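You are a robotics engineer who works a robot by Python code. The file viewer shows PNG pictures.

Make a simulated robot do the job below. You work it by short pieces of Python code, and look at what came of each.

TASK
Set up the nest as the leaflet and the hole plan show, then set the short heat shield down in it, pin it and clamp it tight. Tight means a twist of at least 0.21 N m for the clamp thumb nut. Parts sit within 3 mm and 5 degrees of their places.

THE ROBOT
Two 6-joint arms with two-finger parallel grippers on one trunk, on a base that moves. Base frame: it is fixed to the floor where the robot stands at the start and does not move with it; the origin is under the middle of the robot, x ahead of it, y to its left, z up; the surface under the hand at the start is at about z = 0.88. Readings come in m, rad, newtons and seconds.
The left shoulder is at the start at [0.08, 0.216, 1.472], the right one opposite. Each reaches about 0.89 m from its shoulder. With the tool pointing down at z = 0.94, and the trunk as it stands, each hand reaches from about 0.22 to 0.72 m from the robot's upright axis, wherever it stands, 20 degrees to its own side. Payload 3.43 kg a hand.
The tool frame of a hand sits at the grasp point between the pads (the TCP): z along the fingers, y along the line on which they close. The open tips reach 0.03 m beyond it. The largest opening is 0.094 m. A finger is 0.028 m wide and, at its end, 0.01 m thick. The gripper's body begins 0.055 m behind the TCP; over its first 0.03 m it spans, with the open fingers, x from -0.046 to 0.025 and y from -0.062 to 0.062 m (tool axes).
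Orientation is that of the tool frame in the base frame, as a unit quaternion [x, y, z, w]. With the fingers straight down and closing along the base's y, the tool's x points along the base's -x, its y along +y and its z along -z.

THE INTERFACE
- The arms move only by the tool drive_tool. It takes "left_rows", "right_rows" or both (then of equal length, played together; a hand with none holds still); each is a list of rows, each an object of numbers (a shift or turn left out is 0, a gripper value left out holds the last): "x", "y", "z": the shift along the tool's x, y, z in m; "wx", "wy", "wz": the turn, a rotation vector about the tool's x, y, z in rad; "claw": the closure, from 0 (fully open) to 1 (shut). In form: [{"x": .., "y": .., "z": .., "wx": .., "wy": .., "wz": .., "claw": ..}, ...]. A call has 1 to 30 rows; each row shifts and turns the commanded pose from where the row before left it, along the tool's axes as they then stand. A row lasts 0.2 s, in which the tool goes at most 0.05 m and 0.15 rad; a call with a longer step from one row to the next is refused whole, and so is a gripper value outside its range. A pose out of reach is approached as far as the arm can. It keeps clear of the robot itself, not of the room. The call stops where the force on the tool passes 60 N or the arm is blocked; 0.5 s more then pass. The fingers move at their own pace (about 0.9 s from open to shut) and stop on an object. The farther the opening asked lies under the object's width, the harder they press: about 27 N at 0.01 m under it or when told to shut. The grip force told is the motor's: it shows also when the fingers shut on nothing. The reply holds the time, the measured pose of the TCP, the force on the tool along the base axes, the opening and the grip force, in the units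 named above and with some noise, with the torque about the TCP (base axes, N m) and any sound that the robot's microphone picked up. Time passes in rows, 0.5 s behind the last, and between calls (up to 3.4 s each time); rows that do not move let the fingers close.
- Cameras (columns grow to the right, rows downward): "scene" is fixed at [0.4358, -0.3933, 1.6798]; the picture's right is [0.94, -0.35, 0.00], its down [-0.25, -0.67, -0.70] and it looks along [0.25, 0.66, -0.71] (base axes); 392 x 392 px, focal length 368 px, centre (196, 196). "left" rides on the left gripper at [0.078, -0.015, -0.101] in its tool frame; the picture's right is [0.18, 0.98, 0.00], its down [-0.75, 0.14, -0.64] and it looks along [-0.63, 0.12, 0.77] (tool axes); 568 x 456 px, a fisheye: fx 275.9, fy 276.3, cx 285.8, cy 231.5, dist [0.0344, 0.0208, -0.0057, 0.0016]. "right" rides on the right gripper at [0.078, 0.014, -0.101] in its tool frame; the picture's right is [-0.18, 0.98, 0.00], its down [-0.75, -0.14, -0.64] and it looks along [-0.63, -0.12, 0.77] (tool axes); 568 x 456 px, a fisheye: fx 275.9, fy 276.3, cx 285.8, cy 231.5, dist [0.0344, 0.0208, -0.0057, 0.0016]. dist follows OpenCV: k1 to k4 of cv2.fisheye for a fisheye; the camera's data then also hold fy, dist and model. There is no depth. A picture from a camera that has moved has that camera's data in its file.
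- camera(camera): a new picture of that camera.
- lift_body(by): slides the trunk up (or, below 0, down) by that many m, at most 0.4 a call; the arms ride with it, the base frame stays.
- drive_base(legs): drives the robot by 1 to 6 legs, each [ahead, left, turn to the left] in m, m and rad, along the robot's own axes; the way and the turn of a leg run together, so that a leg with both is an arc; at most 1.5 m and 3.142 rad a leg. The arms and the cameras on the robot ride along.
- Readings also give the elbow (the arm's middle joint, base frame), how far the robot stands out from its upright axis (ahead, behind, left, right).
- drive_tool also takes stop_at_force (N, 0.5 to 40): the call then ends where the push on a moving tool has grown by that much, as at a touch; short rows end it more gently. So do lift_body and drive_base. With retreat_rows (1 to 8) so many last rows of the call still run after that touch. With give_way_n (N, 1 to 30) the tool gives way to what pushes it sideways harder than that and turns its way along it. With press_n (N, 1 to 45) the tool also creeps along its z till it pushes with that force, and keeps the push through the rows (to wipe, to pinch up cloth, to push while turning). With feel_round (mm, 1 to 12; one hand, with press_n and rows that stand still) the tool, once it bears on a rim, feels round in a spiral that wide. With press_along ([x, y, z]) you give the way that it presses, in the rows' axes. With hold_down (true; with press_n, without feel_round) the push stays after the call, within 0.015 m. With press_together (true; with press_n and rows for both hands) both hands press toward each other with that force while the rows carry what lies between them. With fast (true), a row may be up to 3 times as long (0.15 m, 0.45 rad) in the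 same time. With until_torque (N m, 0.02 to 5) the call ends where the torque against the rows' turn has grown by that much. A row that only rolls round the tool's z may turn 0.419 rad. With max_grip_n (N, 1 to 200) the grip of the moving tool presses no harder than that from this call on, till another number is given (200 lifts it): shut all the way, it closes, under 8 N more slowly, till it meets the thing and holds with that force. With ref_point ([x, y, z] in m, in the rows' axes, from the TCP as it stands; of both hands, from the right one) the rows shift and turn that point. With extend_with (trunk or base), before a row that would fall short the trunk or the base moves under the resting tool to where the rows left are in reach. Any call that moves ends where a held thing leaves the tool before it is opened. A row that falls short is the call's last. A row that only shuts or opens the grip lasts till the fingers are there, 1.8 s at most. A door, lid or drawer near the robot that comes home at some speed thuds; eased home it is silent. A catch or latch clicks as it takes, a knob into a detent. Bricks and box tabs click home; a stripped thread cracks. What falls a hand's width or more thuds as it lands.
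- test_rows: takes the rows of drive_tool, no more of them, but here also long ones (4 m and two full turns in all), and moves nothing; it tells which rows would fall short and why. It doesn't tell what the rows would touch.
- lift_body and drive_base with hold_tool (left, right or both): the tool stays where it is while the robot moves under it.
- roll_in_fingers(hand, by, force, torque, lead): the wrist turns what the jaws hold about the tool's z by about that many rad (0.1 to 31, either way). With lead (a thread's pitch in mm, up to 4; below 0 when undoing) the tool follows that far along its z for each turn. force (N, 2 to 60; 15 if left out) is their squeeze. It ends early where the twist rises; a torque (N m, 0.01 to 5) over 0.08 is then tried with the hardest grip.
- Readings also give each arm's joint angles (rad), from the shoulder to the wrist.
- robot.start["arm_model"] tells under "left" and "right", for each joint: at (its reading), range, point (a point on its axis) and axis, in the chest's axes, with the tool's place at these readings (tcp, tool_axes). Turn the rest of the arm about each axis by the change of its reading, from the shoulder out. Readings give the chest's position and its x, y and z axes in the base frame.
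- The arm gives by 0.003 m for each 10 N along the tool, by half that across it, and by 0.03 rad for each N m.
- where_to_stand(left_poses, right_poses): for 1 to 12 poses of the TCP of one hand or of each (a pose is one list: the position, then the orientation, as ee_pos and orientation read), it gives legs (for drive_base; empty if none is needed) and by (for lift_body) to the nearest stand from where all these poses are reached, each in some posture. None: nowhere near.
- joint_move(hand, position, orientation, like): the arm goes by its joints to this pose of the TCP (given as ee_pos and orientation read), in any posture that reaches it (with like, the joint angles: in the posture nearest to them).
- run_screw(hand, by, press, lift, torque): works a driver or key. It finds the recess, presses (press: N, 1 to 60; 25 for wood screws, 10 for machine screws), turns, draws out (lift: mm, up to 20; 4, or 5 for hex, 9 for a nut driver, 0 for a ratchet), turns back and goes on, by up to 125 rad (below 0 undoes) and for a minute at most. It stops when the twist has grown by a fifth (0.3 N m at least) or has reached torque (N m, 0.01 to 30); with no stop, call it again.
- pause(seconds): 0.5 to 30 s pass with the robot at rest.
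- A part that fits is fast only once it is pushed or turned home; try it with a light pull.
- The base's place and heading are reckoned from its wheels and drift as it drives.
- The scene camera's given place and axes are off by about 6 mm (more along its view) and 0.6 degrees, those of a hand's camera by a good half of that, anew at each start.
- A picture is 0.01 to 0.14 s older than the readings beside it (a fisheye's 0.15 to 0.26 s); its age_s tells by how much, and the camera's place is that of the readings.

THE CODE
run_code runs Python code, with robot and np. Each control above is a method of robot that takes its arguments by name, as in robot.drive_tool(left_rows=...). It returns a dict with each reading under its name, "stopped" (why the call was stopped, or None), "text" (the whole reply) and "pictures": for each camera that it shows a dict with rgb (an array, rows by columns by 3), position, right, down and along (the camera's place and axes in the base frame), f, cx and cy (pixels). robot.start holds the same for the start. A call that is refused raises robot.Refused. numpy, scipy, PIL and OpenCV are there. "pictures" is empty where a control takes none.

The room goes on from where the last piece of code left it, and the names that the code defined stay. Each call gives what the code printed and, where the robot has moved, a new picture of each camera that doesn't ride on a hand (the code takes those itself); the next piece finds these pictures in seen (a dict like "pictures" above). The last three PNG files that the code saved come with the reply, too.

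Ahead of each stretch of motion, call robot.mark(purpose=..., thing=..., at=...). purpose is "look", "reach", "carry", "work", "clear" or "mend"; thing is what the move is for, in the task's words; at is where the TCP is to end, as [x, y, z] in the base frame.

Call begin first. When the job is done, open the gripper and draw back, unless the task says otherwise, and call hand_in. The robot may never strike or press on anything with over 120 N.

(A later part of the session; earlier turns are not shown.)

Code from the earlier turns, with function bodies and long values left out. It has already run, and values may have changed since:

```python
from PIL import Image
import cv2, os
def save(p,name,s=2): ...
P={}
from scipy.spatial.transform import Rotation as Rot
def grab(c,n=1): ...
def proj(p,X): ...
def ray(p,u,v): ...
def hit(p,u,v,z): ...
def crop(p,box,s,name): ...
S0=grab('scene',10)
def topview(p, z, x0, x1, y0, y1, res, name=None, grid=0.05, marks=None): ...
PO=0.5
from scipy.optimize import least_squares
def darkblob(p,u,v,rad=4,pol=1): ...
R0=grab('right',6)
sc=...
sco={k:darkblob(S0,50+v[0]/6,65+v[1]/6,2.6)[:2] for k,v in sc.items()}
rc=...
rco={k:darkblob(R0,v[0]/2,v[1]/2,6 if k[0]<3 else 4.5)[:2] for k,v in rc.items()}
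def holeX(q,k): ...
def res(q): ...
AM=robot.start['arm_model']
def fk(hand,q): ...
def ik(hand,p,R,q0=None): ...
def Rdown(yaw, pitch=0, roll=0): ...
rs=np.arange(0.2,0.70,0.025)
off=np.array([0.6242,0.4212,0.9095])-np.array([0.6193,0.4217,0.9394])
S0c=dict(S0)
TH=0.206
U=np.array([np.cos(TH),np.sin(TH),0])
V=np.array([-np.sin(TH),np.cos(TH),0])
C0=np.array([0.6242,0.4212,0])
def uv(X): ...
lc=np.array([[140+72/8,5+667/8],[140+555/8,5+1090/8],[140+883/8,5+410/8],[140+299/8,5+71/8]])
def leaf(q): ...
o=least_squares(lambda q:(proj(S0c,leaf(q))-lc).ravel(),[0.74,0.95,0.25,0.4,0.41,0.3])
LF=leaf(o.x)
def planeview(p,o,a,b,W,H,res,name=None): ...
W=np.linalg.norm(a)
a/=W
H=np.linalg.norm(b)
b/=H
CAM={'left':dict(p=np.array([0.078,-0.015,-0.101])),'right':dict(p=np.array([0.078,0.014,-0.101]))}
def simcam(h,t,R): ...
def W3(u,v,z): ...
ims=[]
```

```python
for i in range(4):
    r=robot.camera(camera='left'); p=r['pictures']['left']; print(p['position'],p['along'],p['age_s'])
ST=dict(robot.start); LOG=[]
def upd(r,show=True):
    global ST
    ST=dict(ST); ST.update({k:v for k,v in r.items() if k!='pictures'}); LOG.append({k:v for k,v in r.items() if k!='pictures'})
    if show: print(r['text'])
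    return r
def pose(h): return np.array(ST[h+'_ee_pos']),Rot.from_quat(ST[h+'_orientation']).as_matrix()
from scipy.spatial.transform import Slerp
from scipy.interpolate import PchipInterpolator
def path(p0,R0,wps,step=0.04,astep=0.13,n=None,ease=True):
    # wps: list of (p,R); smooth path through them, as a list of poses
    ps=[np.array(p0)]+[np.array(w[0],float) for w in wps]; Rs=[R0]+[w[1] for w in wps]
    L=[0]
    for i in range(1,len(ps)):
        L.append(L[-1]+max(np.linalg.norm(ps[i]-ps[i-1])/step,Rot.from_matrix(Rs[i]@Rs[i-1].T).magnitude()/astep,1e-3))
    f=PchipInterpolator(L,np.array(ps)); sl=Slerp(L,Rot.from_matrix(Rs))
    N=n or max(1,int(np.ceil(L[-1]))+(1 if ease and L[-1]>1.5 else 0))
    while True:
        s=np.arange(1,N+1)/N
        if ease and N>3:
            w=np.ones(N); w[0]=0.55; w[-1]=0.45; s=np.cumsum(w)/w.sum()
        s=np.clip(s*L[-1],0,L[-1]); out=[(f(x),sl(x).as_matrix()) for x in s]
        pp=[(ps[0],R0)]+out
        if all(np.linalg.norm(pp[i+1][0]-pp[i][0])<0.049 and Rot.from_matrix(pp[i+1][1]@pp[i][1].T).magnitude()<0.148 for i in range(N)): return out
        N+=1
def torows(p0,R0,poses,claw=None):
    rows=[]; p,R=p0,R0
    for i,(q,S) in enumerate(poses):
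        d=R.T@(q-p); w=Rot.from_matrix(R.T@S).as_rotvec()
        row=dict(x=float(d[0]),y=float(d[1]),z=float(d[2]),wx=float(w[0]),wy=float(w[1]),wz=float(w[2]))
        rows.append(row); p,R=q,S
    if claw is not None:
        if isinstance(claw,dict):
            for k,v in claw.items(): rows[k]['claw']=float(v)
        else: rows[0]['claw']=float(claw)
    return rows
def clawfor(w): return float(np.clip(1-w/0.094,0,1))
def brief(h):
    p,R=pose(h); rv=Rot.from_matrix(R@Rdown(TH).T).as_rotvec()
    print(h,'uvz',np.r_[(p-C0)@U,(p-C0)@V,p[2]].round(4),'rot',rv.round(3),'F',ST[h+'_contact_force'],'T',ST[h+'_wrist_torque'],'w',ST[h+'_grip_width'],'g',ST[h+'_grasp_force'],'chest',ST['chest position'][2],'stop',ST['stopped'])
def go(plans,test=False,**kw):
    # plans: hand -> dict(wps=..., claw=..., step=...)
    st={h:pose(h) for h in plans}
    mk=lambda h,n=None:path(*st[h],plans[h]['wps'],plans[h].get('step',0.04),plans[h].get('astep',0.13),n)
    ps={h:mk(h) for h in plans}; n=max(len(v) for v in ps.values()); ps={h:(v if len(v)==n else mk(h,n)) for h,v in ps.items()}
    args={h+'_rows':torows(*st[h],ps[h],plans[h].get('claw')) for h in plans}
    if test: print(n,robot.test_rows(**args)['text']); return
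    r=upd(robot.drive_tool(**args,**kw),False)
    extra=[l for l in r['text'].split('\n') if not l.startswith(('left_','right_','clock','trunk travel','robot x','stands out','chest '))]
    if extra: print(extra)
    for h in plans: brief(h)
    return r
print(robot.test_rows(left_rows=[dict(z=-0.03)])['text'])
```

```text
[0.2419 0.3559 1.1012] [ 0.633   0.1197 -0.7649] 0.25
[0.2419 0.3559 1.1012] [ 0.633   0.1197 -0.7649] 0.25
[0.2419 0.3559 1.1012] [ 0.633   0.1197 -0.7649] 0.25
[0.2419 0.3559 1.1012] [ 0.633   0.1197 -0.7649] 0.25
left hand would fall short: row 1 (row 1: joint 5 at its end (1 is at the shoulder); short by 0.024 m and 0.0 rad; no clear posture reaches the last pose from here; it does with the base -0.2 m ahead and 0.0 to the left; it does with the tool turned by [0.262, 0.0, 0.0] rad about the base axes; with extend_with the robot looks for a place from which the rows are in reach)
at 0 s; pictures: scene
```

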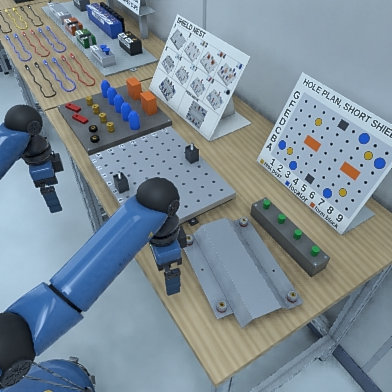

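```python
for (u,v,px) in ((0.12,0,(192,143.0)),(-0.12,0,(50+417/6,65+648/6))):
    o=least_squares(lambda z:(proj(S0c,W3(u,v,z[0]))[0]-px),[0.97]); print('stud top',o.x,o.fun); assert o.x[0]<0.99
robot.mark(purpose='reach',thing='stand in front of the nest plate',at=[float(x) for x in W3(-0.108,0.369,1.035)])
upd(robot.lift_body(by=0.035),False)
B=W3(-0.43,0,0)[:2]; th=TH
al=np.array([[np.cos(th/2),np.sin(th/2)],[-np.sin(th/2),np.cos(th/2)]])@B/(np.sin(th/2)/(th/2)); print(B,al)
upd(robot.drive_base(legs=[[float(al[0]),float(al[1]),float(th)]]))
R1=grab('right',6); L1=grab('left',6); save(R1,'a.png'); save(L1,'b.png')
```

```text
stud top [0.97426353] [ 0.19640571 -0.00179385]
stud top [0.96733584] [-0.65416717  0.13064682]
[0.20329152 0.33324517] [0.23689636 0.31112684]
clock: 4.3
left_ee_pos: [0.436, 0.7622, 1.0342]
left_orientation: [-0.108, 0.994, -0.001, 0.001]
left_contact_force: [-0.8, -0.9, -0.3]
left_wrist_torque: [-0.02, -0.02, 0.01]
left_grip_width: 0.094
left_grasp_force: 0.0
left_joint angles: [0.565, -0.155, 0.0, 2.152, 0.002, -1.995, -0.564]
left_elbow: [0.2188, 0.5491, 1.1414]
right_ee_pos: [0.7074, 0.4934, 1.0343]
right_orientation: [-0.106, 0.994, -0.001, -0.001]
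right_contact_force: [0.8, 0.5, -0.3]
right_wrist_torque: [-0.02, -0.03, 0.0]
right_grip_width: 0.0939
right_grasp_force: 0.0
right_joint angles: [-0.532, 0.49, 0.0, 1.309, 0.0, -1.799, 0.532]
right_elbow: [0.4736, 0.2758, 1.204]
trunk travel left (down, up): [-0.838, 0.002]
robot x, y, heading: [0.1965, 0.3334, 0.216]
stands out: [0.582, 0.35, 0.432, 0.348]
chest position: [0.201, 0.3347, 1.507]
chest axes: [[0.9774, 0.2116, -0.0009], [-0.2116, 0.9774, -0.001], [0.0006, 0.0011, 1.0]]
at 4 s; pictures: scene, a.png, b.png
```

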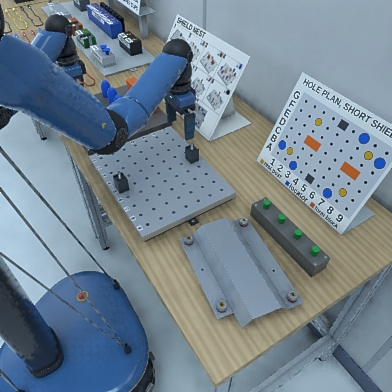

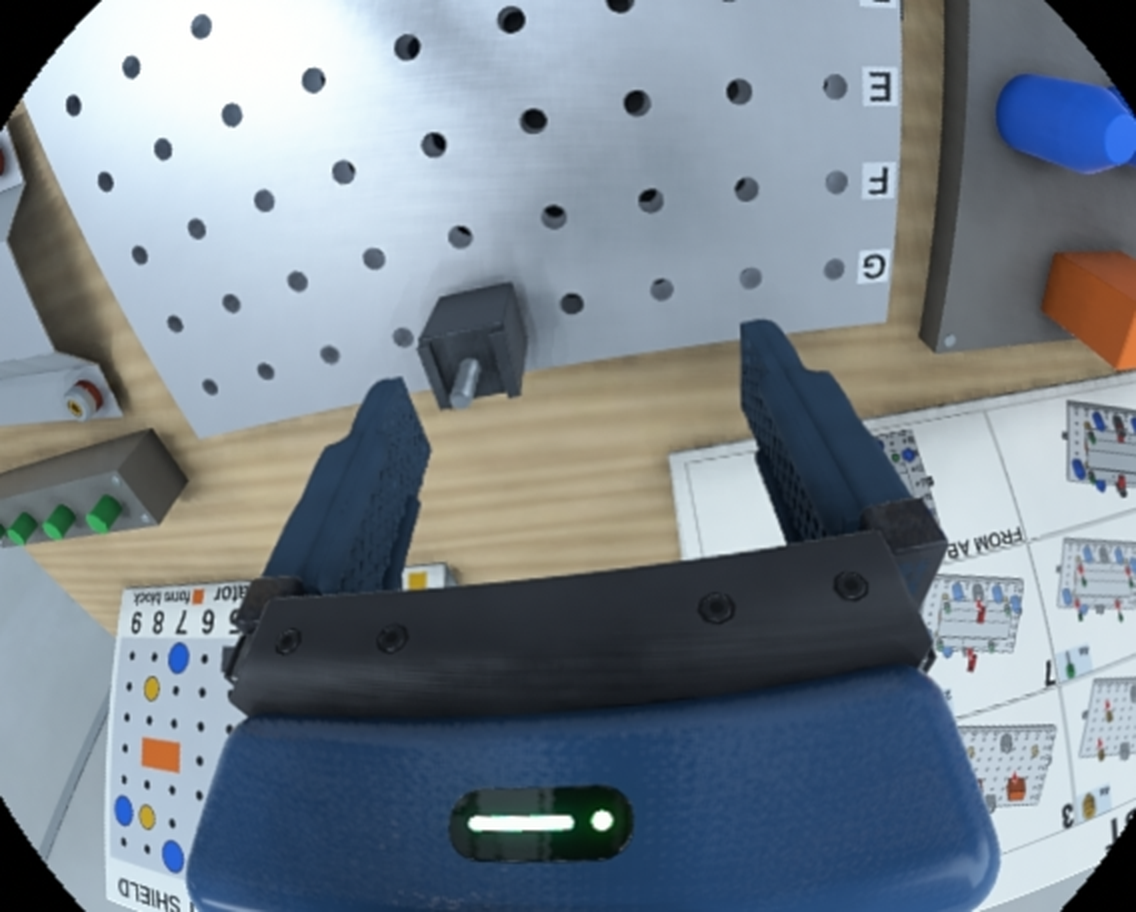

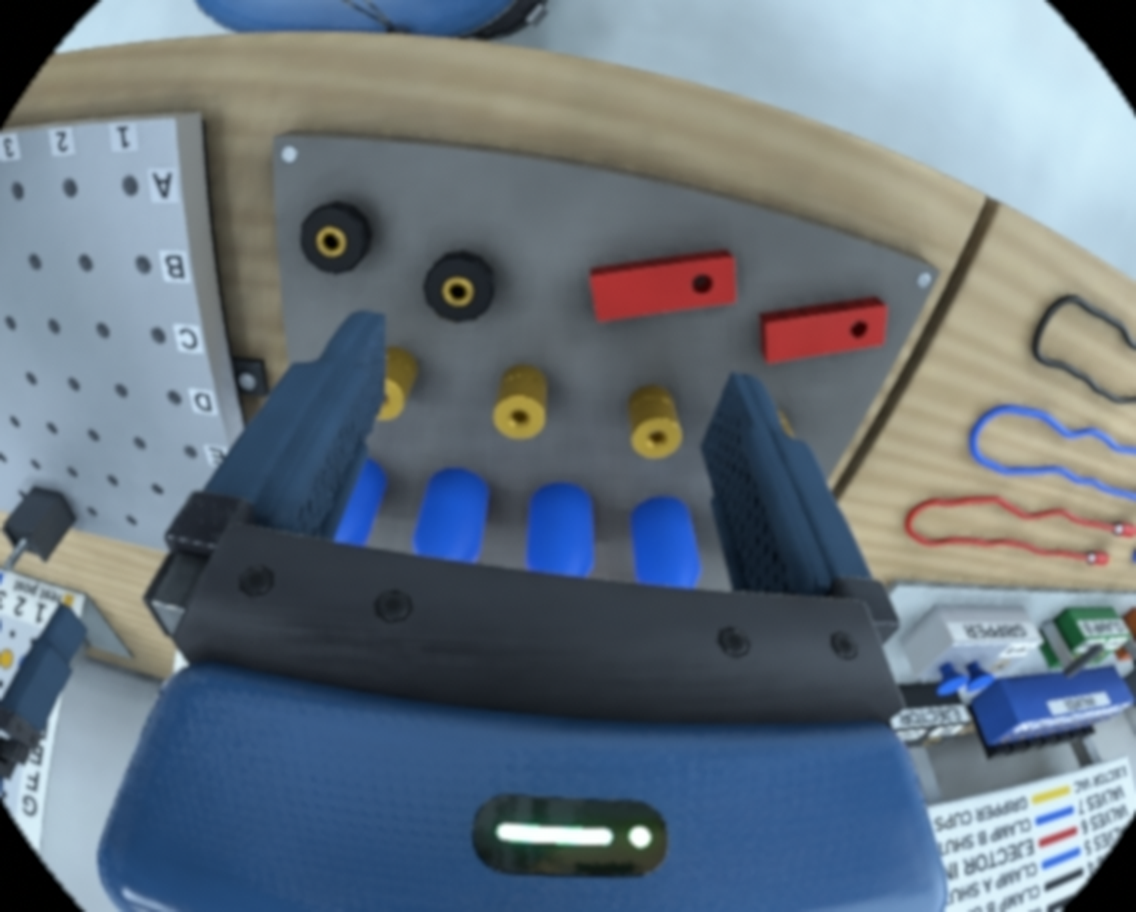

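```python
S1=grab('scene',10)
a=(LF[1]-LF[0]);W=np.linalg.norm(a);a/=W;b=LF[3]-LF[0];H=np.linalg.norm(b);b/=H; LA,LB,LW,LH=a,b,W,H
ims=[]
for (u,v,z,pit,yaw) in ((0.18,0.27,1.12,0.80,0.12),(0.17,0.27,1.10,0.88,0.12)):
    p=simcam('right',W3(u,v,z),Rdown(TH+yaw,pit)); im=P['right']['rgb'].copy()
    for i in np.linspace(0,1,5):
        cv2.polylines(im,[proj(p,[LF[0]+a*W*i+b*H*j for j in np.linspace(0,1,20)]).astype(np.int32)],False,(255,0,0),1)
    for j in (0,0.3,0.6,0.9,1):
        cv2.polylines(im,[proj(p,[LF[0]+a*W*i+b*H*j for i in np.linspace(0,1,20)]).astype(np.int32)],False,(255,0,0),1)
    ims.append(im)
Image.fromarray(np.hstack(ims)).save('b.png')
planeview(R1,LF[0]-0.02*a-0.02*b,a,b,W+0.04,H+0.04,0.0004,'a.png')
go({'right':dict(wps=[(W3(0.175,0.27,1.11),Rdown(TH+0.12,0.82))])},test=True)
crop(S1,(170,180,345,340),7,'c.png')
```

```text
8 every row is in reach
at 4 s; pictures: scene, b.png, a.png, c.png
```

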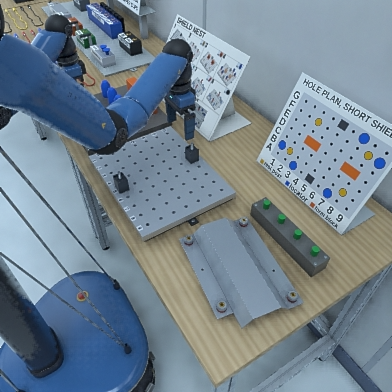

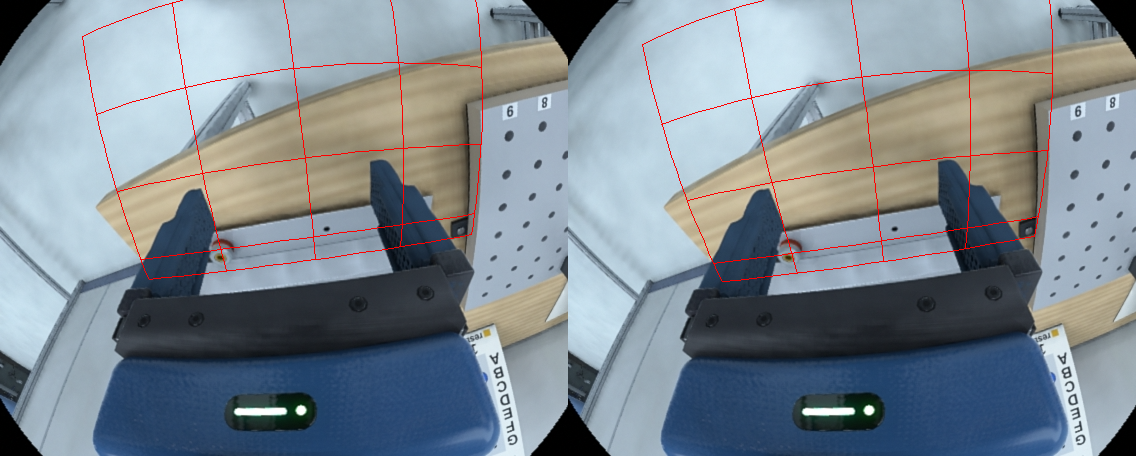

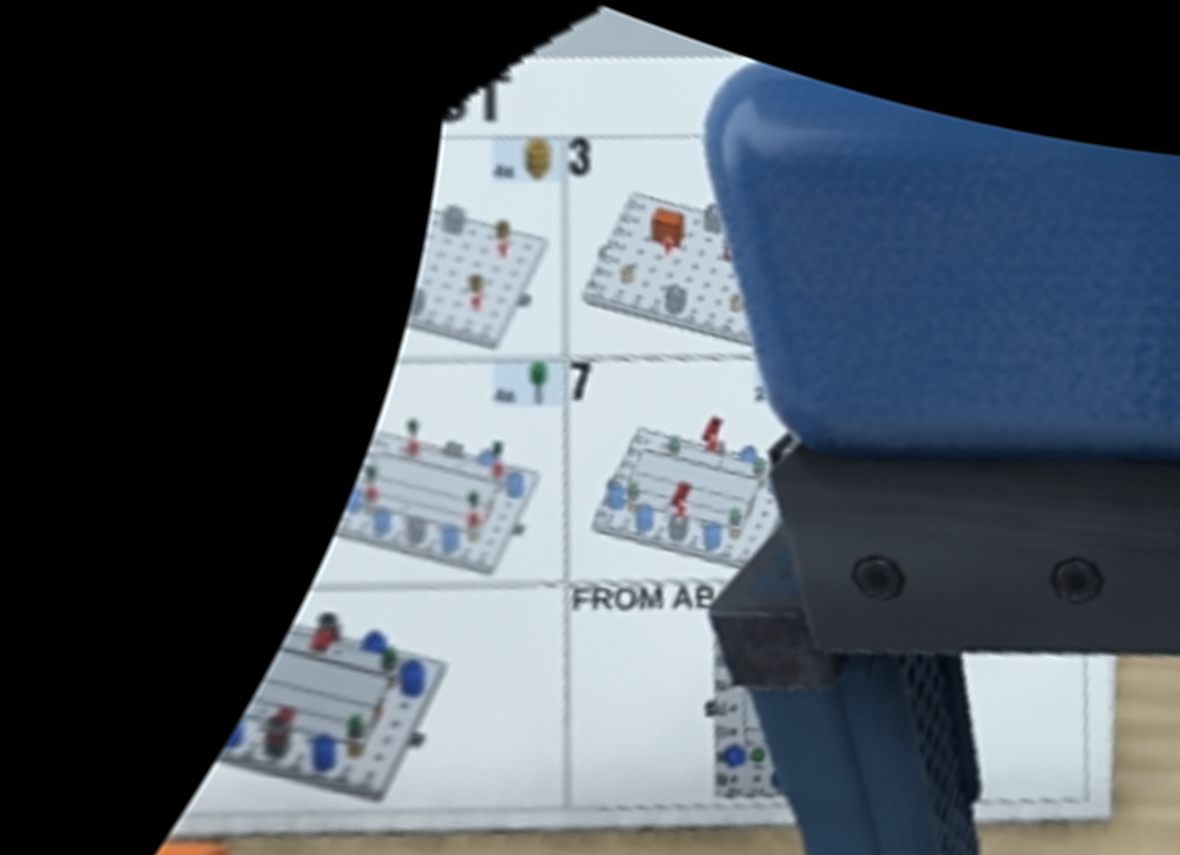

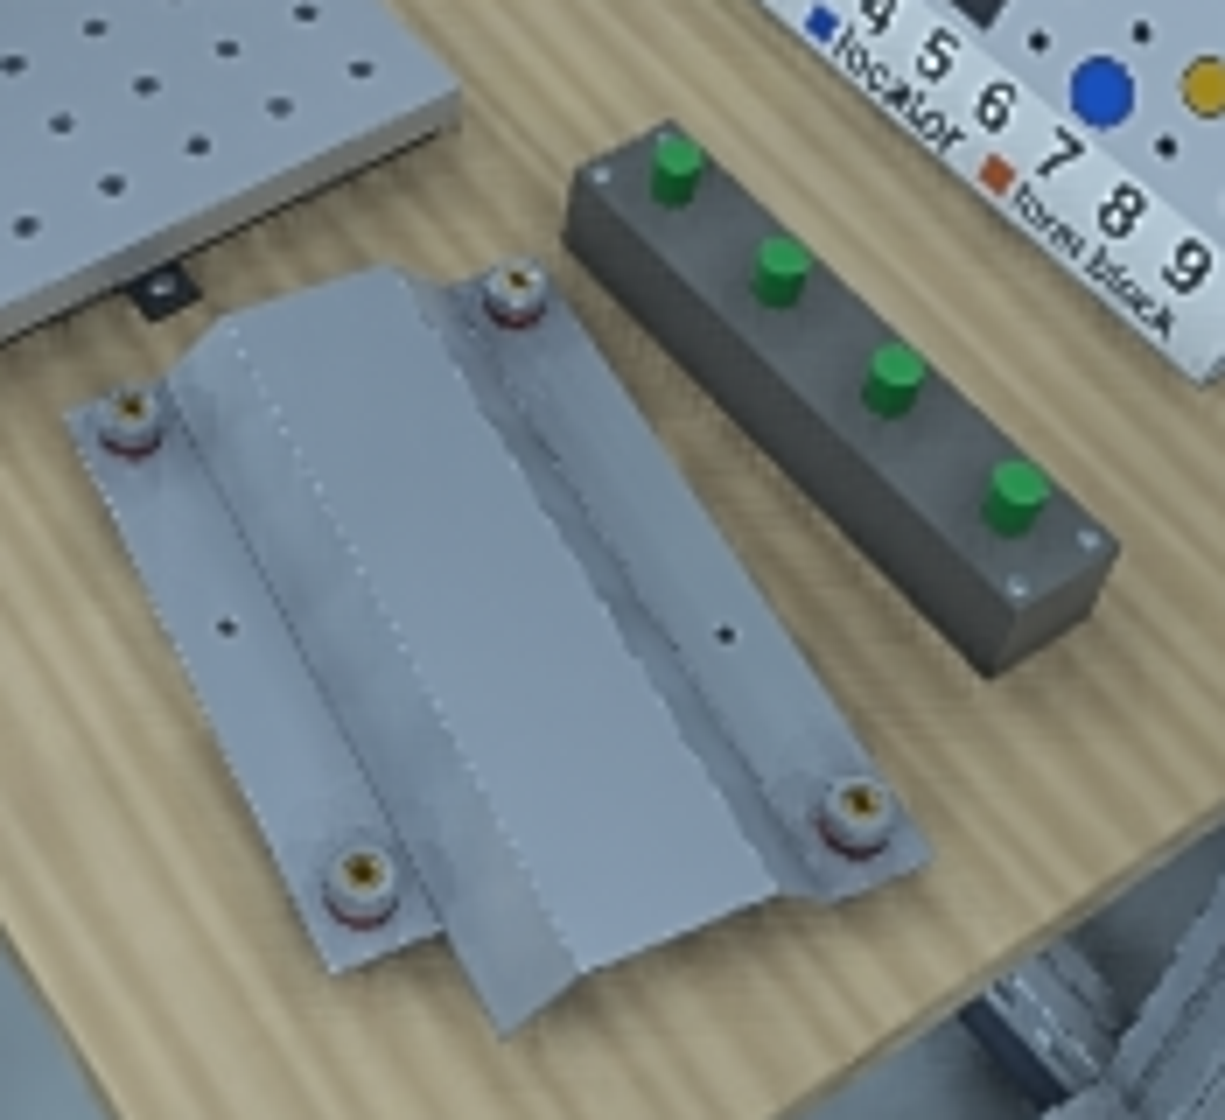

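```python
VIEWS=[]
def snap(h,n=6,tag=''):
    p=grab(h,n); p['t'],p['Rt']=pose(h); p['hand']=h; p['q']=np.array(ST[h+'_joint angles']); p['chest']=np.array(ST['chest position']); p['chestR']=np.array(ST['chest axes']); p['tag']=tag; VIEWS.append(p); return p
R1=snap('right',6,'stand'); L1=snap('left',6,'stand')
for p in (R1,L1):
    print(p['Rt'].T@(p['position']-p['t']))
tg=W3(0.19,0.27,1.125)
robot.mark(purpose='look',thing='leaflet',at=tg.tolist())
go({'right':dict(wps=[(tg,Rdown(TH+0.1,0.85))])})
R2=snap('right',12,'leaflet'); print(R2['Rt'].T@(R2['position']-R2['t']))
planeview(R2,LF[0]-0.02*LA-0.02*LB,LA,LB,LW+0.04,LH+0.04,0.00033,'a.png');
```

```text
[ 0.07690349  0.01472627 -0.10095727]
[ 0.07822133 -0.01451771 -0.10070705]
["right joints allow a turn about the tool's z of: [1.92, -3.84]"]
right uvz [0.1879 0.2687 1.1256] rot [ 0.218 -0.824  0.09 ] F [1.0, 0.1, -0.7] T [-0.02, 0.01, 0.02] w 0.0939 g 0.1 chest 1.507 stop None
[ 0.07578225  0.01424362 -0.10016396]
at 6 s; pictures: scene, a.png
```

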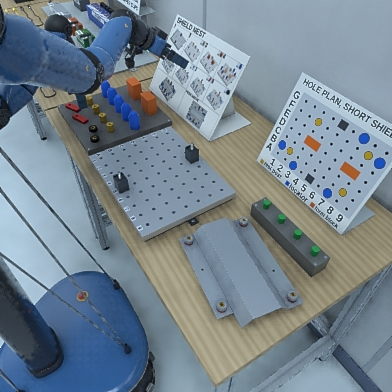

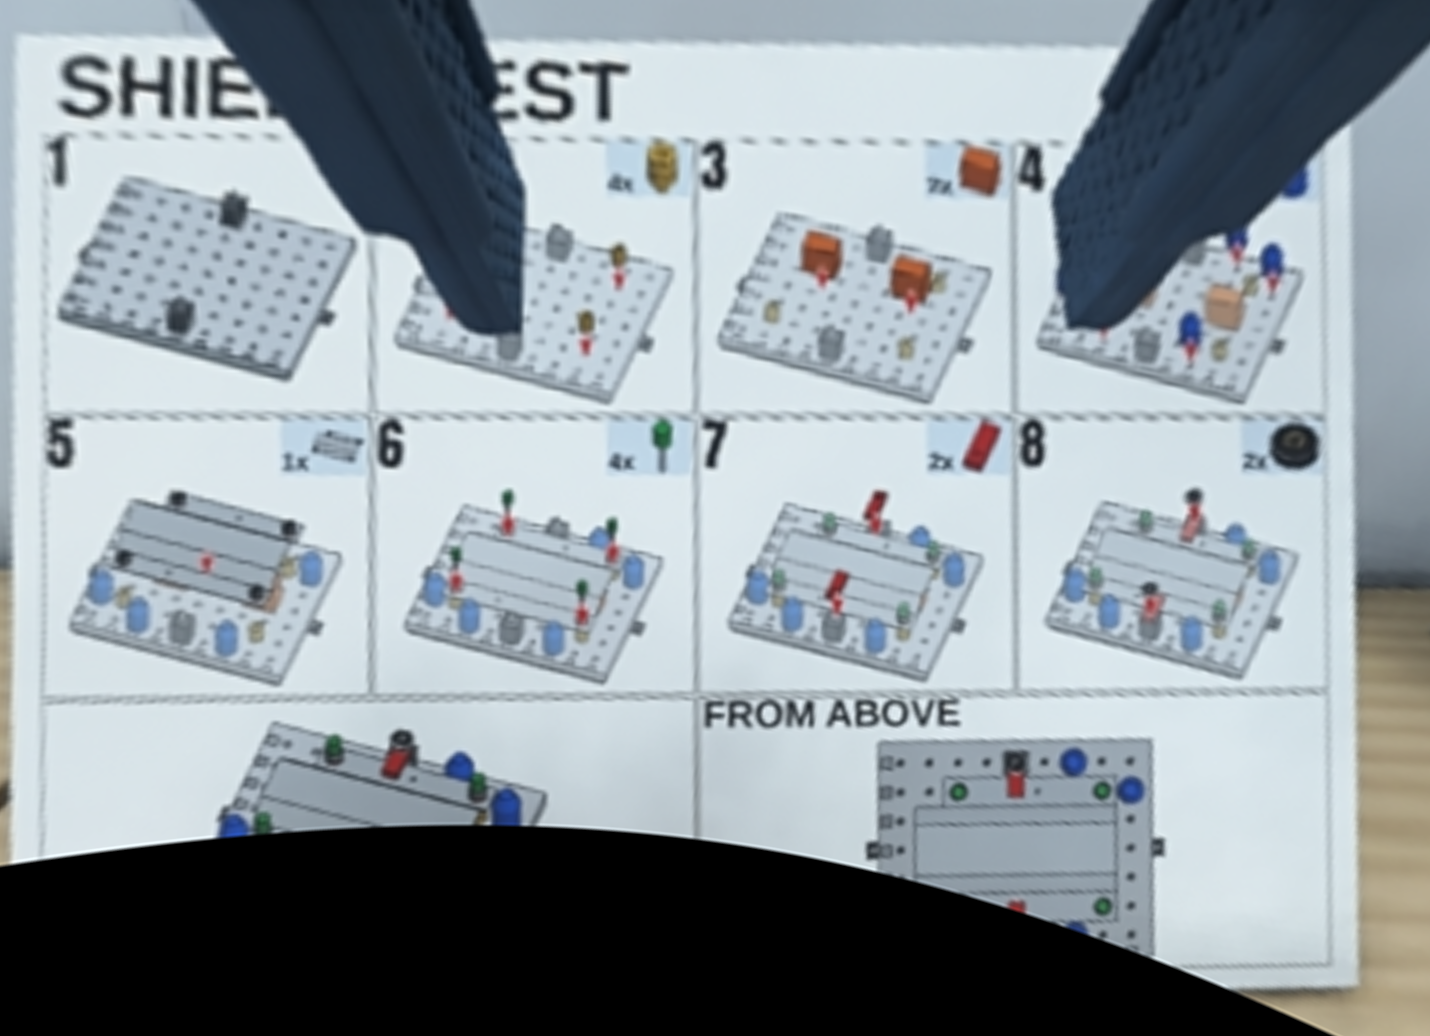

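```python
import time; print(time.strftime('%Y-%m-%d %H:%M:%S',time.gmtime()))
from scipy.ndimage import map_coordinates, gaussian_filter
# plate frame: u ahead (A..G), v left (9..1), z up, origin at D5 on the top face
PITCH=0.04
def HP(name): return np.array([('ABCDEFG'.index(name[0])-3)*PITCH,-(int(name[1])-5)*PITCH,0.])
HOLES=[a+str(i) for a in 'ABCDEFG' for i in range(1,10)]
ZP=0.9095
RP=Rot.from_euler('z',TH).as_matrix(); TP=np.array([C0[0],C0[1],ZP])
def camM(p):
    M=np.array([p['right'],p['down'],p['along']]).T; u_,s_,vt=np.linalg.svd(M); return u_@vt
def withpose(p,pos,M):
    q=dict(p); q['position']=np.array(pos); q['right'],q['down'],q['along']=M.T; return q
def inplate(p): return withpose(p,RP.T@(p['position']-TP),RP.T@camM(p))
def samp(g,uv): return map_coordinates(g,[uv[:,1]-PO,uv[:,0]-PO],order=1,mode='nearest')
def gray(p):
    if 'g' not in p: p['g']=p['rgb'].astype(float).mean(2)
    return p['g']
def circfit(pc,c,r0,img=None,dr=0.002,pol=1,nang=36,angs=None,fixr=False,iters=2):
    # edge fit of a level circle around c; pol=1: darker inside
    g=gray(pc) if img is None else img
    c=np.array(c,float); r=r0; an=np.linspace(0,2*np.pi,nang,endpoint=False) if angs is None else angs
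    D=np.stack([np.cos(an),np.sin(an),0*an],1)
    for it in range(iters):
        rr=np.linspace(max(r-dr,0.0003),r+dr,41)
        X=c+D[:,None,:]*rr[None,:,None]; I=samp(g,proj(pc,X.reshape(-1,3))).reshape(len(an),-1)
        G=np.gradient(gaussian_filter(I,(0,2.0),mode='nearest'),axis=1)*pol
        if pol==0: G=np.abs(np.gradient(gaussian_filter(I,(0,2.0),mode='nearest'),axis=1))
        Gm=G.max(1); w=np.clip(G-0.6*Gm[:,None],0,None); re=(w*rr).sum(1)/np.maximum(w.sum(1),1e-9)
        E=c[:2]+D[:,:2]*re[:,None]; ok=Gm>0.15*np.median(Gm)
        if ok.sum()<6: return None
        o=least_squares(lambda x:(np.linalg.norm(E[ok]-x[:2],axis=1)-(r0 if fixr else x[2]))*1000,[c[0],c[1],r],loss='soft_l1',f_scale=0.15)
        c[:2]=o.x[:2]; r=r0 if fixr else o.x[2]
        if not(0.3*r0<r<2*r0): return None
    return c,r,float(np.sqrt(np.mean(o.fun**2))),float(np.median(Gm))
def seedholes(pc,R=0.012):
    # common shift of the grid by a matched filter
    g=gray(pc); H=np.array([HP(h) for h in HOLES]); uv0=proj(pc,H)
    vis=(uv0[:,0]>15)&(uv0[:,0]<553)&(uv0[:,1]>8)&(uv0[:,1]<300); H=H[vis]
    an=np.linspace(0,2*np.pi,8,endpoint=False); ring=np.stack([np.cos(an),np.sin(an),0*an],1); best=(-1e9,None)
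    for du in np.arange(-R,R+1e-9,0.001):
        for dv in np.arange(-R,R+1e-9,0.001):
            X=H+[du,dv,0]
            a=samp(g,proj(pc,(X[:,None]+ring*0.002).reshape(-1,3))).reshape(len(H),-1).mean(1); b=samp(g,proj(pc,(X[:,None]+ring*0.006).reshape(-1,3))).reshape(len(H),-1).min(1)
            s=np.clip(b-a,0,40).sum()
            if s>best[0]: best=(s,np.array([du,dv,0]))
    return best[1]
RH=0.004
def findholes(pc,skip=(),dr=0.0022):
    out={}; g=gray(pc); an=np.linspace(0,2*np.pi,16,endpoint=False); ring=np.stack([np.cos(an),np.sin(an),0*an],1)
    for h in HOLES:
        if h in skip or h in ('A5','G5'): continue
        X=HP(h); q=proj(pc,X+ring*0.0075)
        if q[:,0].min()<3 or q[:,0].max()>565 or q[:,1].min()<2 or q[:,1].max()>453: continue
        if np.hypot(q[:,0]-284,q[:,1]-228).max()>312: continue
        f=circfit(pc,X,RH,dr=dr)
        if f is None: continue
        c,r,e,gm=f
        q=proj(pc,c+ring*0.0068); o=samp(g,q); i=samp(g,proj(pc,c+ring*0.002))
        if o.min()<100 or o.std()>9 or o.mean()-i.mean()<18 or abs(r-RH)>0.0007 or e>0.35: continue
        out[h]=(proj(pc,c)[0],r,e)
    return out
def pnp(pc,obs):
    X=np.array([HP(h) for h in obs]); Y=np.array([v[0] for v in obs.values()]); M0=camM(pc); p0=pc['position']
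    mk=lambda x:withpose(pc,p0+x[:3],Rot.from_rotvec(x[3:]).as_matrix()@M0)
    o=least_squares(lambda x:(proj(mk(x),X)-Y).ravel(),np.zeros(6),loss='soft_l1',f_scale=0.2,x_scale=[1e-3]*3+[5e-3]*3)
    return mk(o.x),float(np.sqrt(np.mean(o.fun**2)))
def locate(p,skip=(),seed=0.008,pc=None,verbose=True):
    pc=inplate(p) if pc is None else pc; gray(pc)
    if seed: pc['position']=pc['position']-seedholes(pc,seed)
    for it in range(3):
        obs=findholes(pc,skip)
        if len(obs)<5: print('few holes',len(obs)); return None
        pc,e=pnp(pc,obs)
    pc['obs']=obs; p['pc']=pc
    if verbose:
        g=inplate(p); print(p.get('tag'),len(obs),'holes rms',round(e,3),'r',np.mean([v[1] for v in obs.values()]).round(5),'shift mm',((pc['position']-g['position'])*1000).round(2),'rot mrad',(Rot.from_matrix(camM(pc)@camM(g).T).as_rotvec()*1000).round(1))
    return pc
R0['tag']='start'
for p in (R0,R1,L1): locate(p)
topview(R1['pc'],0,-0.05,0.2,-0.22,0.35,0.0005,'a.png',0.04,[HP(h) for h in R1['pc']['obs']]);
topview(L1['pc'],0,-0.18,0.16,0.05,0.62,0.0005,'b.png',0.04,[HP(h) for h in L1['pc']['obs']]);
```

```text
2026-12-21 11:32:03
start 7 holes rms 0.079 r 0.00451 shift mm [ 0.77 -0.85 -0.41] rot mrad [2.1 1.1 2.2]
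few holes 0
stand 24 holes rms 0.048 r 0.00437 shift mm [12.86 -2.3  -0.17] rot mrad [  2.2  -3.  -12.3]
Traceback (most recent call last):
  File "code11", line 81, in <module>
    topview(R1['pc'],0,-0.05,0.2,-0.22,0.35,0.0005,'a.png',0.04,[HP(h) for h in R1['pc']['obs']]);
            ~~^^^^^^
KeyError: 'pc'
at 6 s; pictures: none, as the robot has not moved
```

```python
RH=0.0044
for p,s in ((R0,0.004),(R1,0.019),(L1,0.019)): locate(p,seed=s)
def platepose(p):
    pc=p['pc']; R=camM(p)@camM(pc).T; t=p['position']-R@pc['position']; return t,R
for p in (R0,R1,L1):
    t,R=platepose(p); print(t.round(4),Rot.from_matrix(R).as_euler('xyz').round(4))
topview(R1['pc'],0,-0.05,0.2,-0.22,0.35,0.0005,'a.png',0.04,[HP(h) for h in R1['pc']['obs']]);
topview(L1['pc'],0,-0.18,0.16,0.05,0.62,0.0005,'b.png',0.04,[HP(h) for h in L1['pc']['obs']]);
```

```text
start 21 holes rms 0.068 r 0.00477 shift mm [ 0.42 -1.16  0.62] rot mrad [1.1 2.3 2.4]
stand 28 holes rms 0.076 r 0.00501 shift mm [  4.32 -10.47   0.51] rot mrad [ 2.9  1.5 -8.4]
stand 24 holes rms 0.05 r 0.0044 shift mm [12.82 -2.31 -0.22] rot mrad [  2.2  -3.1 -12.3]
[0.6249 0.4217 0.9091] [-0.0011 -0.0023  0.2036]
[0.6188 0.4299 0.9091] [-0.0029 -0.0015  0.2144]
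[0.6144 0.4233 0.9099] [-0.0022  0.0031  0.2183]
at 6 s; pictures: a.png, b.png
```

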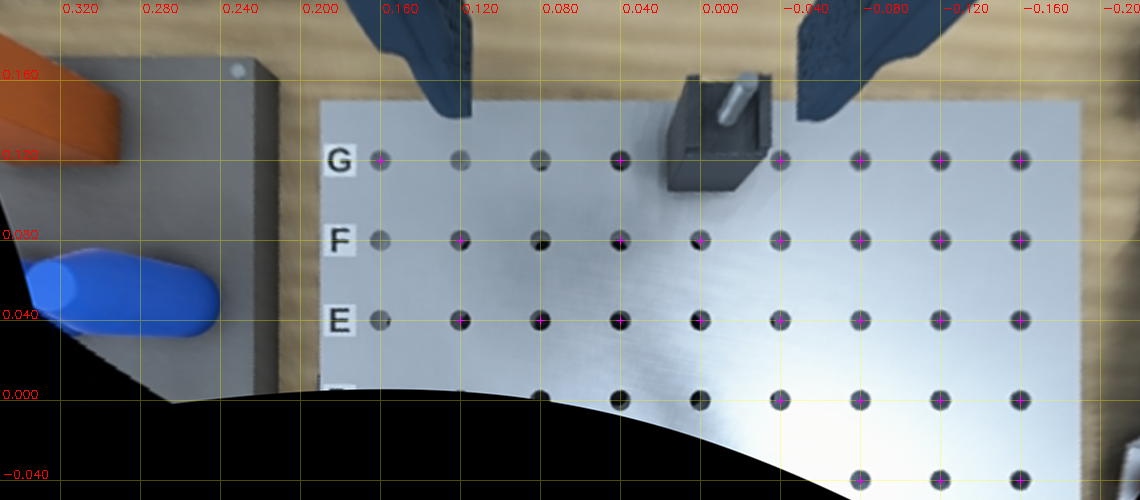

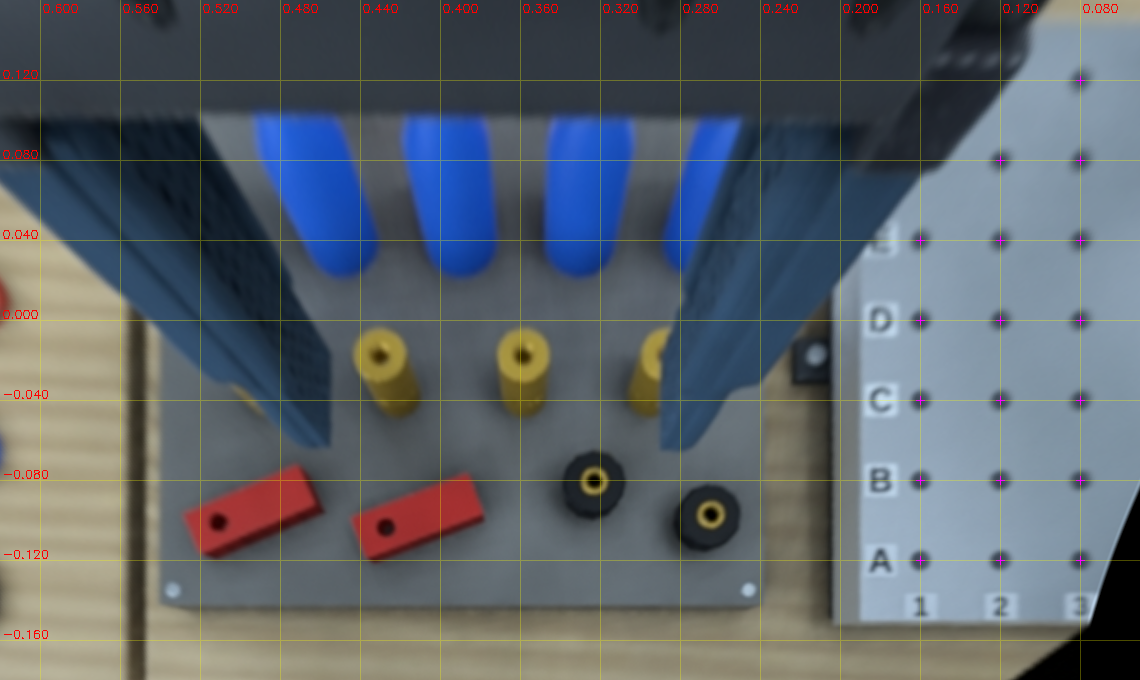

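```python
def unit(v): v=np.array(v,float); return v/np.linalg.norm(v)
CAM['left']['p']=np.array([0.078,-0.015,-0.101]); CAM['right']['p']=np.array([0.078,0.014,-0.101])
for h,p in (('left',L1),('right',R1)):
    u_,s_,vt=np.linalg.svd(CAM[h]['R']); CAM[h]['R']=u_@vt; print(Rot.from_matrix((p['Rt'].T@camM(p))@CAM[h]['R'].T).as_rotvec().round(4))
def toolcam(p,h=None):
    h=h or p['hand']; return withpose(p,CAM[h]['p'],CAM[h]['R'])
def overlay(p,box,s,name,lines=(),pts=(),gain=1.0,gamma=1.0):
    im=Image.fromarray(p['rgb']).crop(box); im=np.array(im.resize((im.width*s,im.height*s),Image.BICUBIC))
    im=np.clip(255*(im/255.)**gamma*gain,0,255).astype(np.uint8)
    cv=lambda X:((proj(p,X)-box[:2])*s*16-8).astype(np.int32)
    for l in lines:
        l=np.array(l); l=np.concatenate([np.linspace(l[i],l[i+1],6) for i in range(len(l)-1)])
        cv2.polylines(im,[cv(l)],False,(255,0,255),1,cv2.LINE_AA,4)
    for q in pts: cv2.circle(im,tuple(int(x) for x in cv(q)[0]),40,(255,255,0),1,cv2.LINE_AA,4)
    if name: Image.fromarray(im).save(name)
    return im
def fingerlines(w,zt=0.03):
    return [[[0.014,s*w/2,-0.03],[0.014,s*w/2,zt],[-0.014,s*w/2,zt],[-0.014,s*w/2,-0.03]] for s in (1,-1)]+[[[0.014,s*w/2,zt],[0.014,s*(w/2+0.01),zt],[0.014,s*(w/2+0.01),0]] for s in (1,-1)]
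overlay(toolcam(P['left']|{'hand':'left'}),(90,130,470,320),4,'a.png',fingerlines(0.094),[[0,0,0]],gamma=0.7)
overlay(toolcam(R0|{'hand':'right'}),(100,130,480,320),4,'b.png',fingerlines(0.094),[[0,0,0]],gamma=0.7);
```

```text
[-0.0016  0.002   0.0024]
[-0.0007  0.0001 -0.0003]
at 6 s; pictures: a.png, b.png
```

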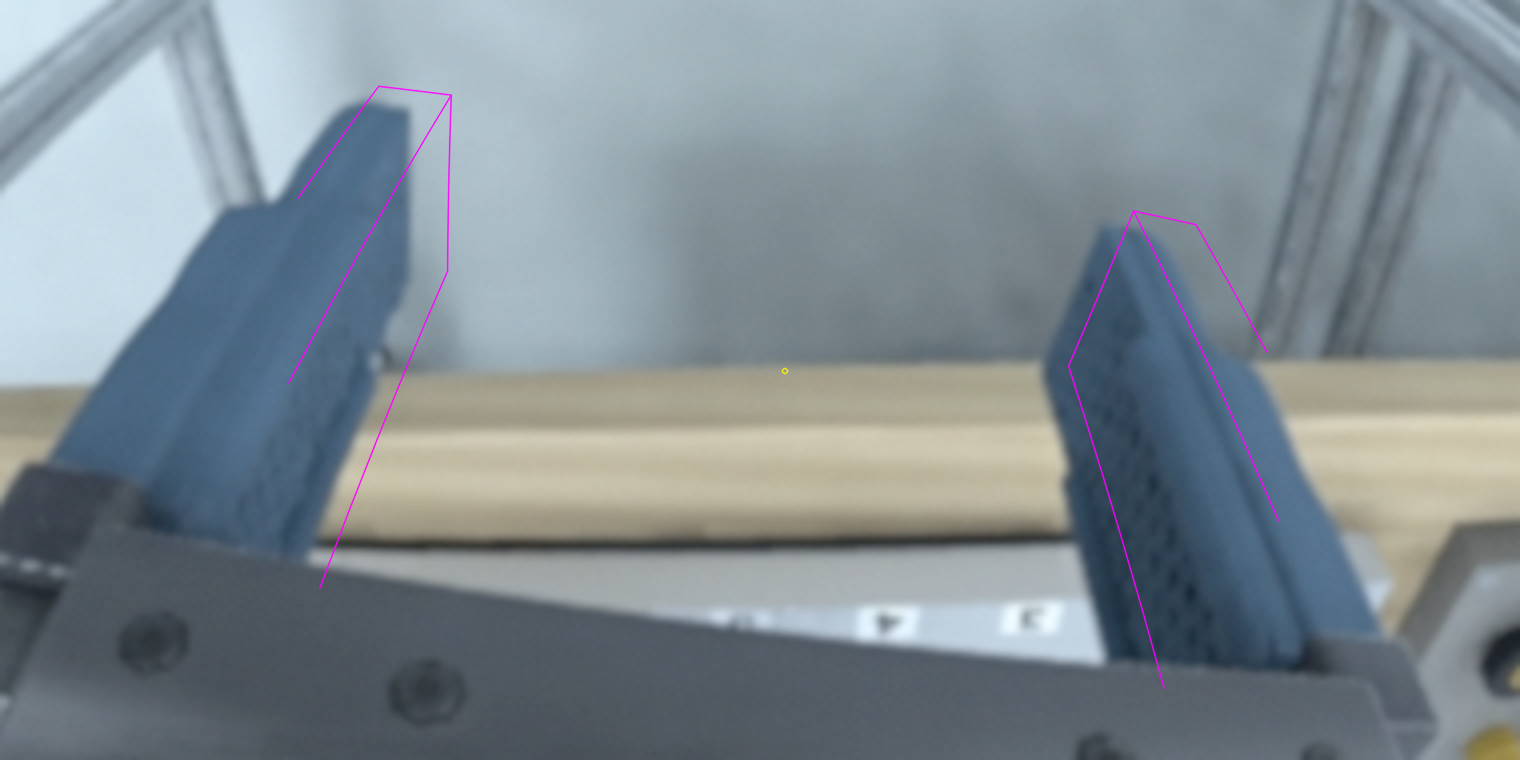

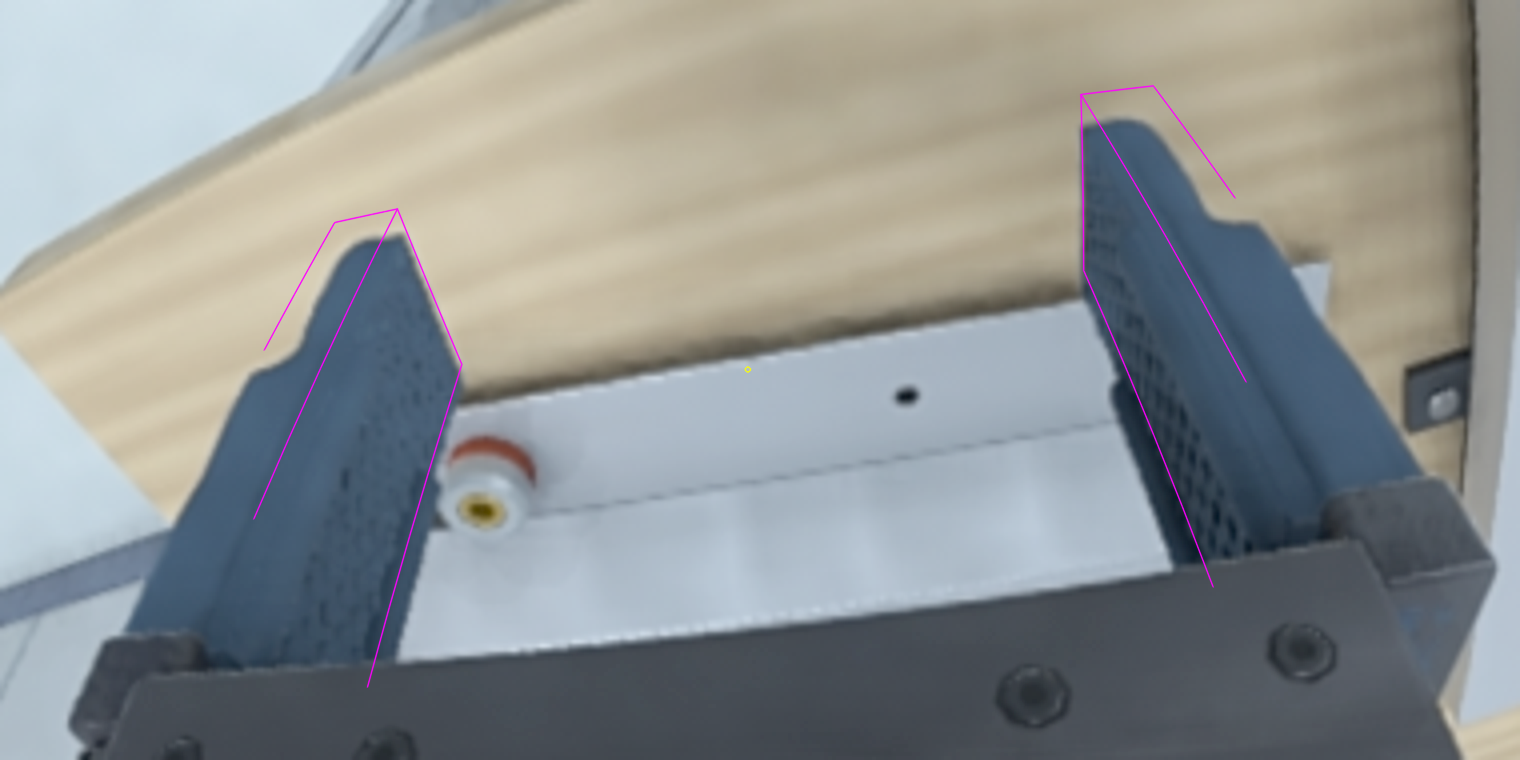

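```python
TIP=np.array([[0.014,-0.047,0.03],[-0.014,-0.047,0.03],[0.014,0.047,0.03],[-0.014,0.047,0.03]])
TO={'left':np.array([[409,109],[409,277],[1104,227],[1045,368]])/4+[90,130],'right':np.array([[403,235],[463,388],[1083,127],[1084,297]])/4+[100,130]}
NOM={h:dict(p=CAM[h]['p'].copy(),R=CAM[h]['R'].copy()) for h in CAM}
for h in TO:
    o=least_squares(lambda x:(proj(withpose(P[h],NOM[h]['p']+x,NOM[h]['R']),TIP)-TO[h]).ravel(),np.zeros(3),x_scale=1e-3); print(h,(o.x*1000).round(2),o.fun.round(2))
    CAM[h]['p']=NOM[h]['p']+o.x
def toolinplate(p):
    pc=p['pc']; h=p['hand']; R=camM(pc)@CAM[h]['R'].T; return pc['position']-R@CAM[h]['p'],R
for p in (R1,L1):
    t,R=toolinplate(p); Rp=p['Rt']@R.T; print(p['hand'],t.round(4),'plate at',(p['t']-Rp@t).round(4),Rot.from_matrix(Rp).as_euler('xyz').round(4))
# scene camera in the plate frame
Sp=inplate(S0c); Sp['rgb']=S1['rgb']; Sp.pop('g',None)
so={}
for h in HOLES:
    if h in('A5','G5'): continue
    q=proj(Sp,HP(h))[0]; b=darkblob(Sp,q[0],q[1],2.6)
    if b and b[2]>35 and np.hypot(b[0]-q[0],b[1]-q[1])<1.5 and h[1]!='1' and h[0]!='A': so[h]=(np.array(b[:2]),)
Sp,e=pnp(Sp,so); print(len(so),e,Sp['position'])
def tri(obs):
    A=np.zeros((3,3)); b=np.zeros(3)
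    for p,(u,v) in obs:
        d=ray(p,u,v); M=np.eye(3)-np.outer(d,d); A+=M; b+=M@p['position']
    X=np.linalg.solve(A,b); return X,[ (proj(p,X)[0]-q).round(1) for p,q in obs]
Sp0=dict(Sp); Sp0['rgb']=S0['rgb']; Sp0.pop('g',None)
Lp=L1['pc']; Rp1=R1['pc']
cc=lambda a,b:(50+a/6,65+b/6)
for nm,obs in dict(post2=[(Lp,(520/2,416/2)),(Sp0,cc(315,296))],post3=[(Lp,(657/2,437/2)),(Sp0,cc(274,244))],nut1=[(Lp,(331/2,241/2)),(Sp0,cc(267,438))],nut2=[(Lp,(458/2,290/2)),(Sp0,cc(259,376))],screw=[(Lp,(289/2,154/2)),(Sp0,cc(234,505))],screw2=[(Rp1,(949/2,341/2)),(Sp0,cc(712,331))],loc1=[(Rp1,(1121/2,139/2)),(Sp0,cc(503,283))],stud=[(Rp1,(461/2,398/2)),(Sp0,cc(852,469))]).items():
    X,e=tri(obs); print(nm,X.round(4),e)
overlay(Lp,(130,80,470,300),4,'a.png',gamma=0.8);
overlay(Rp1,(190,125,290,215),10,'b.png',gamma=0.6);
```

```text
left [0.85 4.83 2.62] [ 0.33 -1.01  0.48  1.15  0.2  -1.95 -1.06  2.06]
right [3.62 0.33 1.53] [-0.39  0.42  0.7   0.26 -0.21 -0.65  0.01  0.02]
right [0.105  0.0433 0.1266] plate at [0.6143 0.4284 0.9077] [-0.0036 -0.0016  0.2141]
left [-0.1007  0.3649  0.127 ] plate at [0.6141 0.4277 0.9085] [-0.0038  0.0011  0.2207]
46 0.08088350408277015 [-0.34343962 -0.75257327  0.75877183]
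post2 [-0.0299  0.3586  0.0177] [array([0. , 1.3]), array([-0.2,  0.3])]
post3 [-0.0291  0.4247  0.0171] [array([0. , 1.3]), array([-0.2,  0.3])]
nut1 [-0.0989  0.2659  0.0031] [array([ 0. , -0.2]), array([ 0., -0.])]
nut2 [-0.0817  0.3234  0.0028] [array([-0.1,  0.8]), array([-0.1,  0.1])]
screw [-0.1322  0.2397 -0.0124] [array([-0. ,  0.2]), array([-0.1,  0. ])]
screw2 [ 0.1689  0.2363 -0.0079] [array([-0. , -0.6]), array([ 0.1, -0.1])]
loc1 [0.0489 0.257  0.0567] [array([-0.5,  0.1]), array([-0.1, -0.1])]
stud [0.1199 0.     0.0646] [array([0. , 0.3]), array([-0.,  0.])]
at 6 s; pictures: a.png, b.png
```

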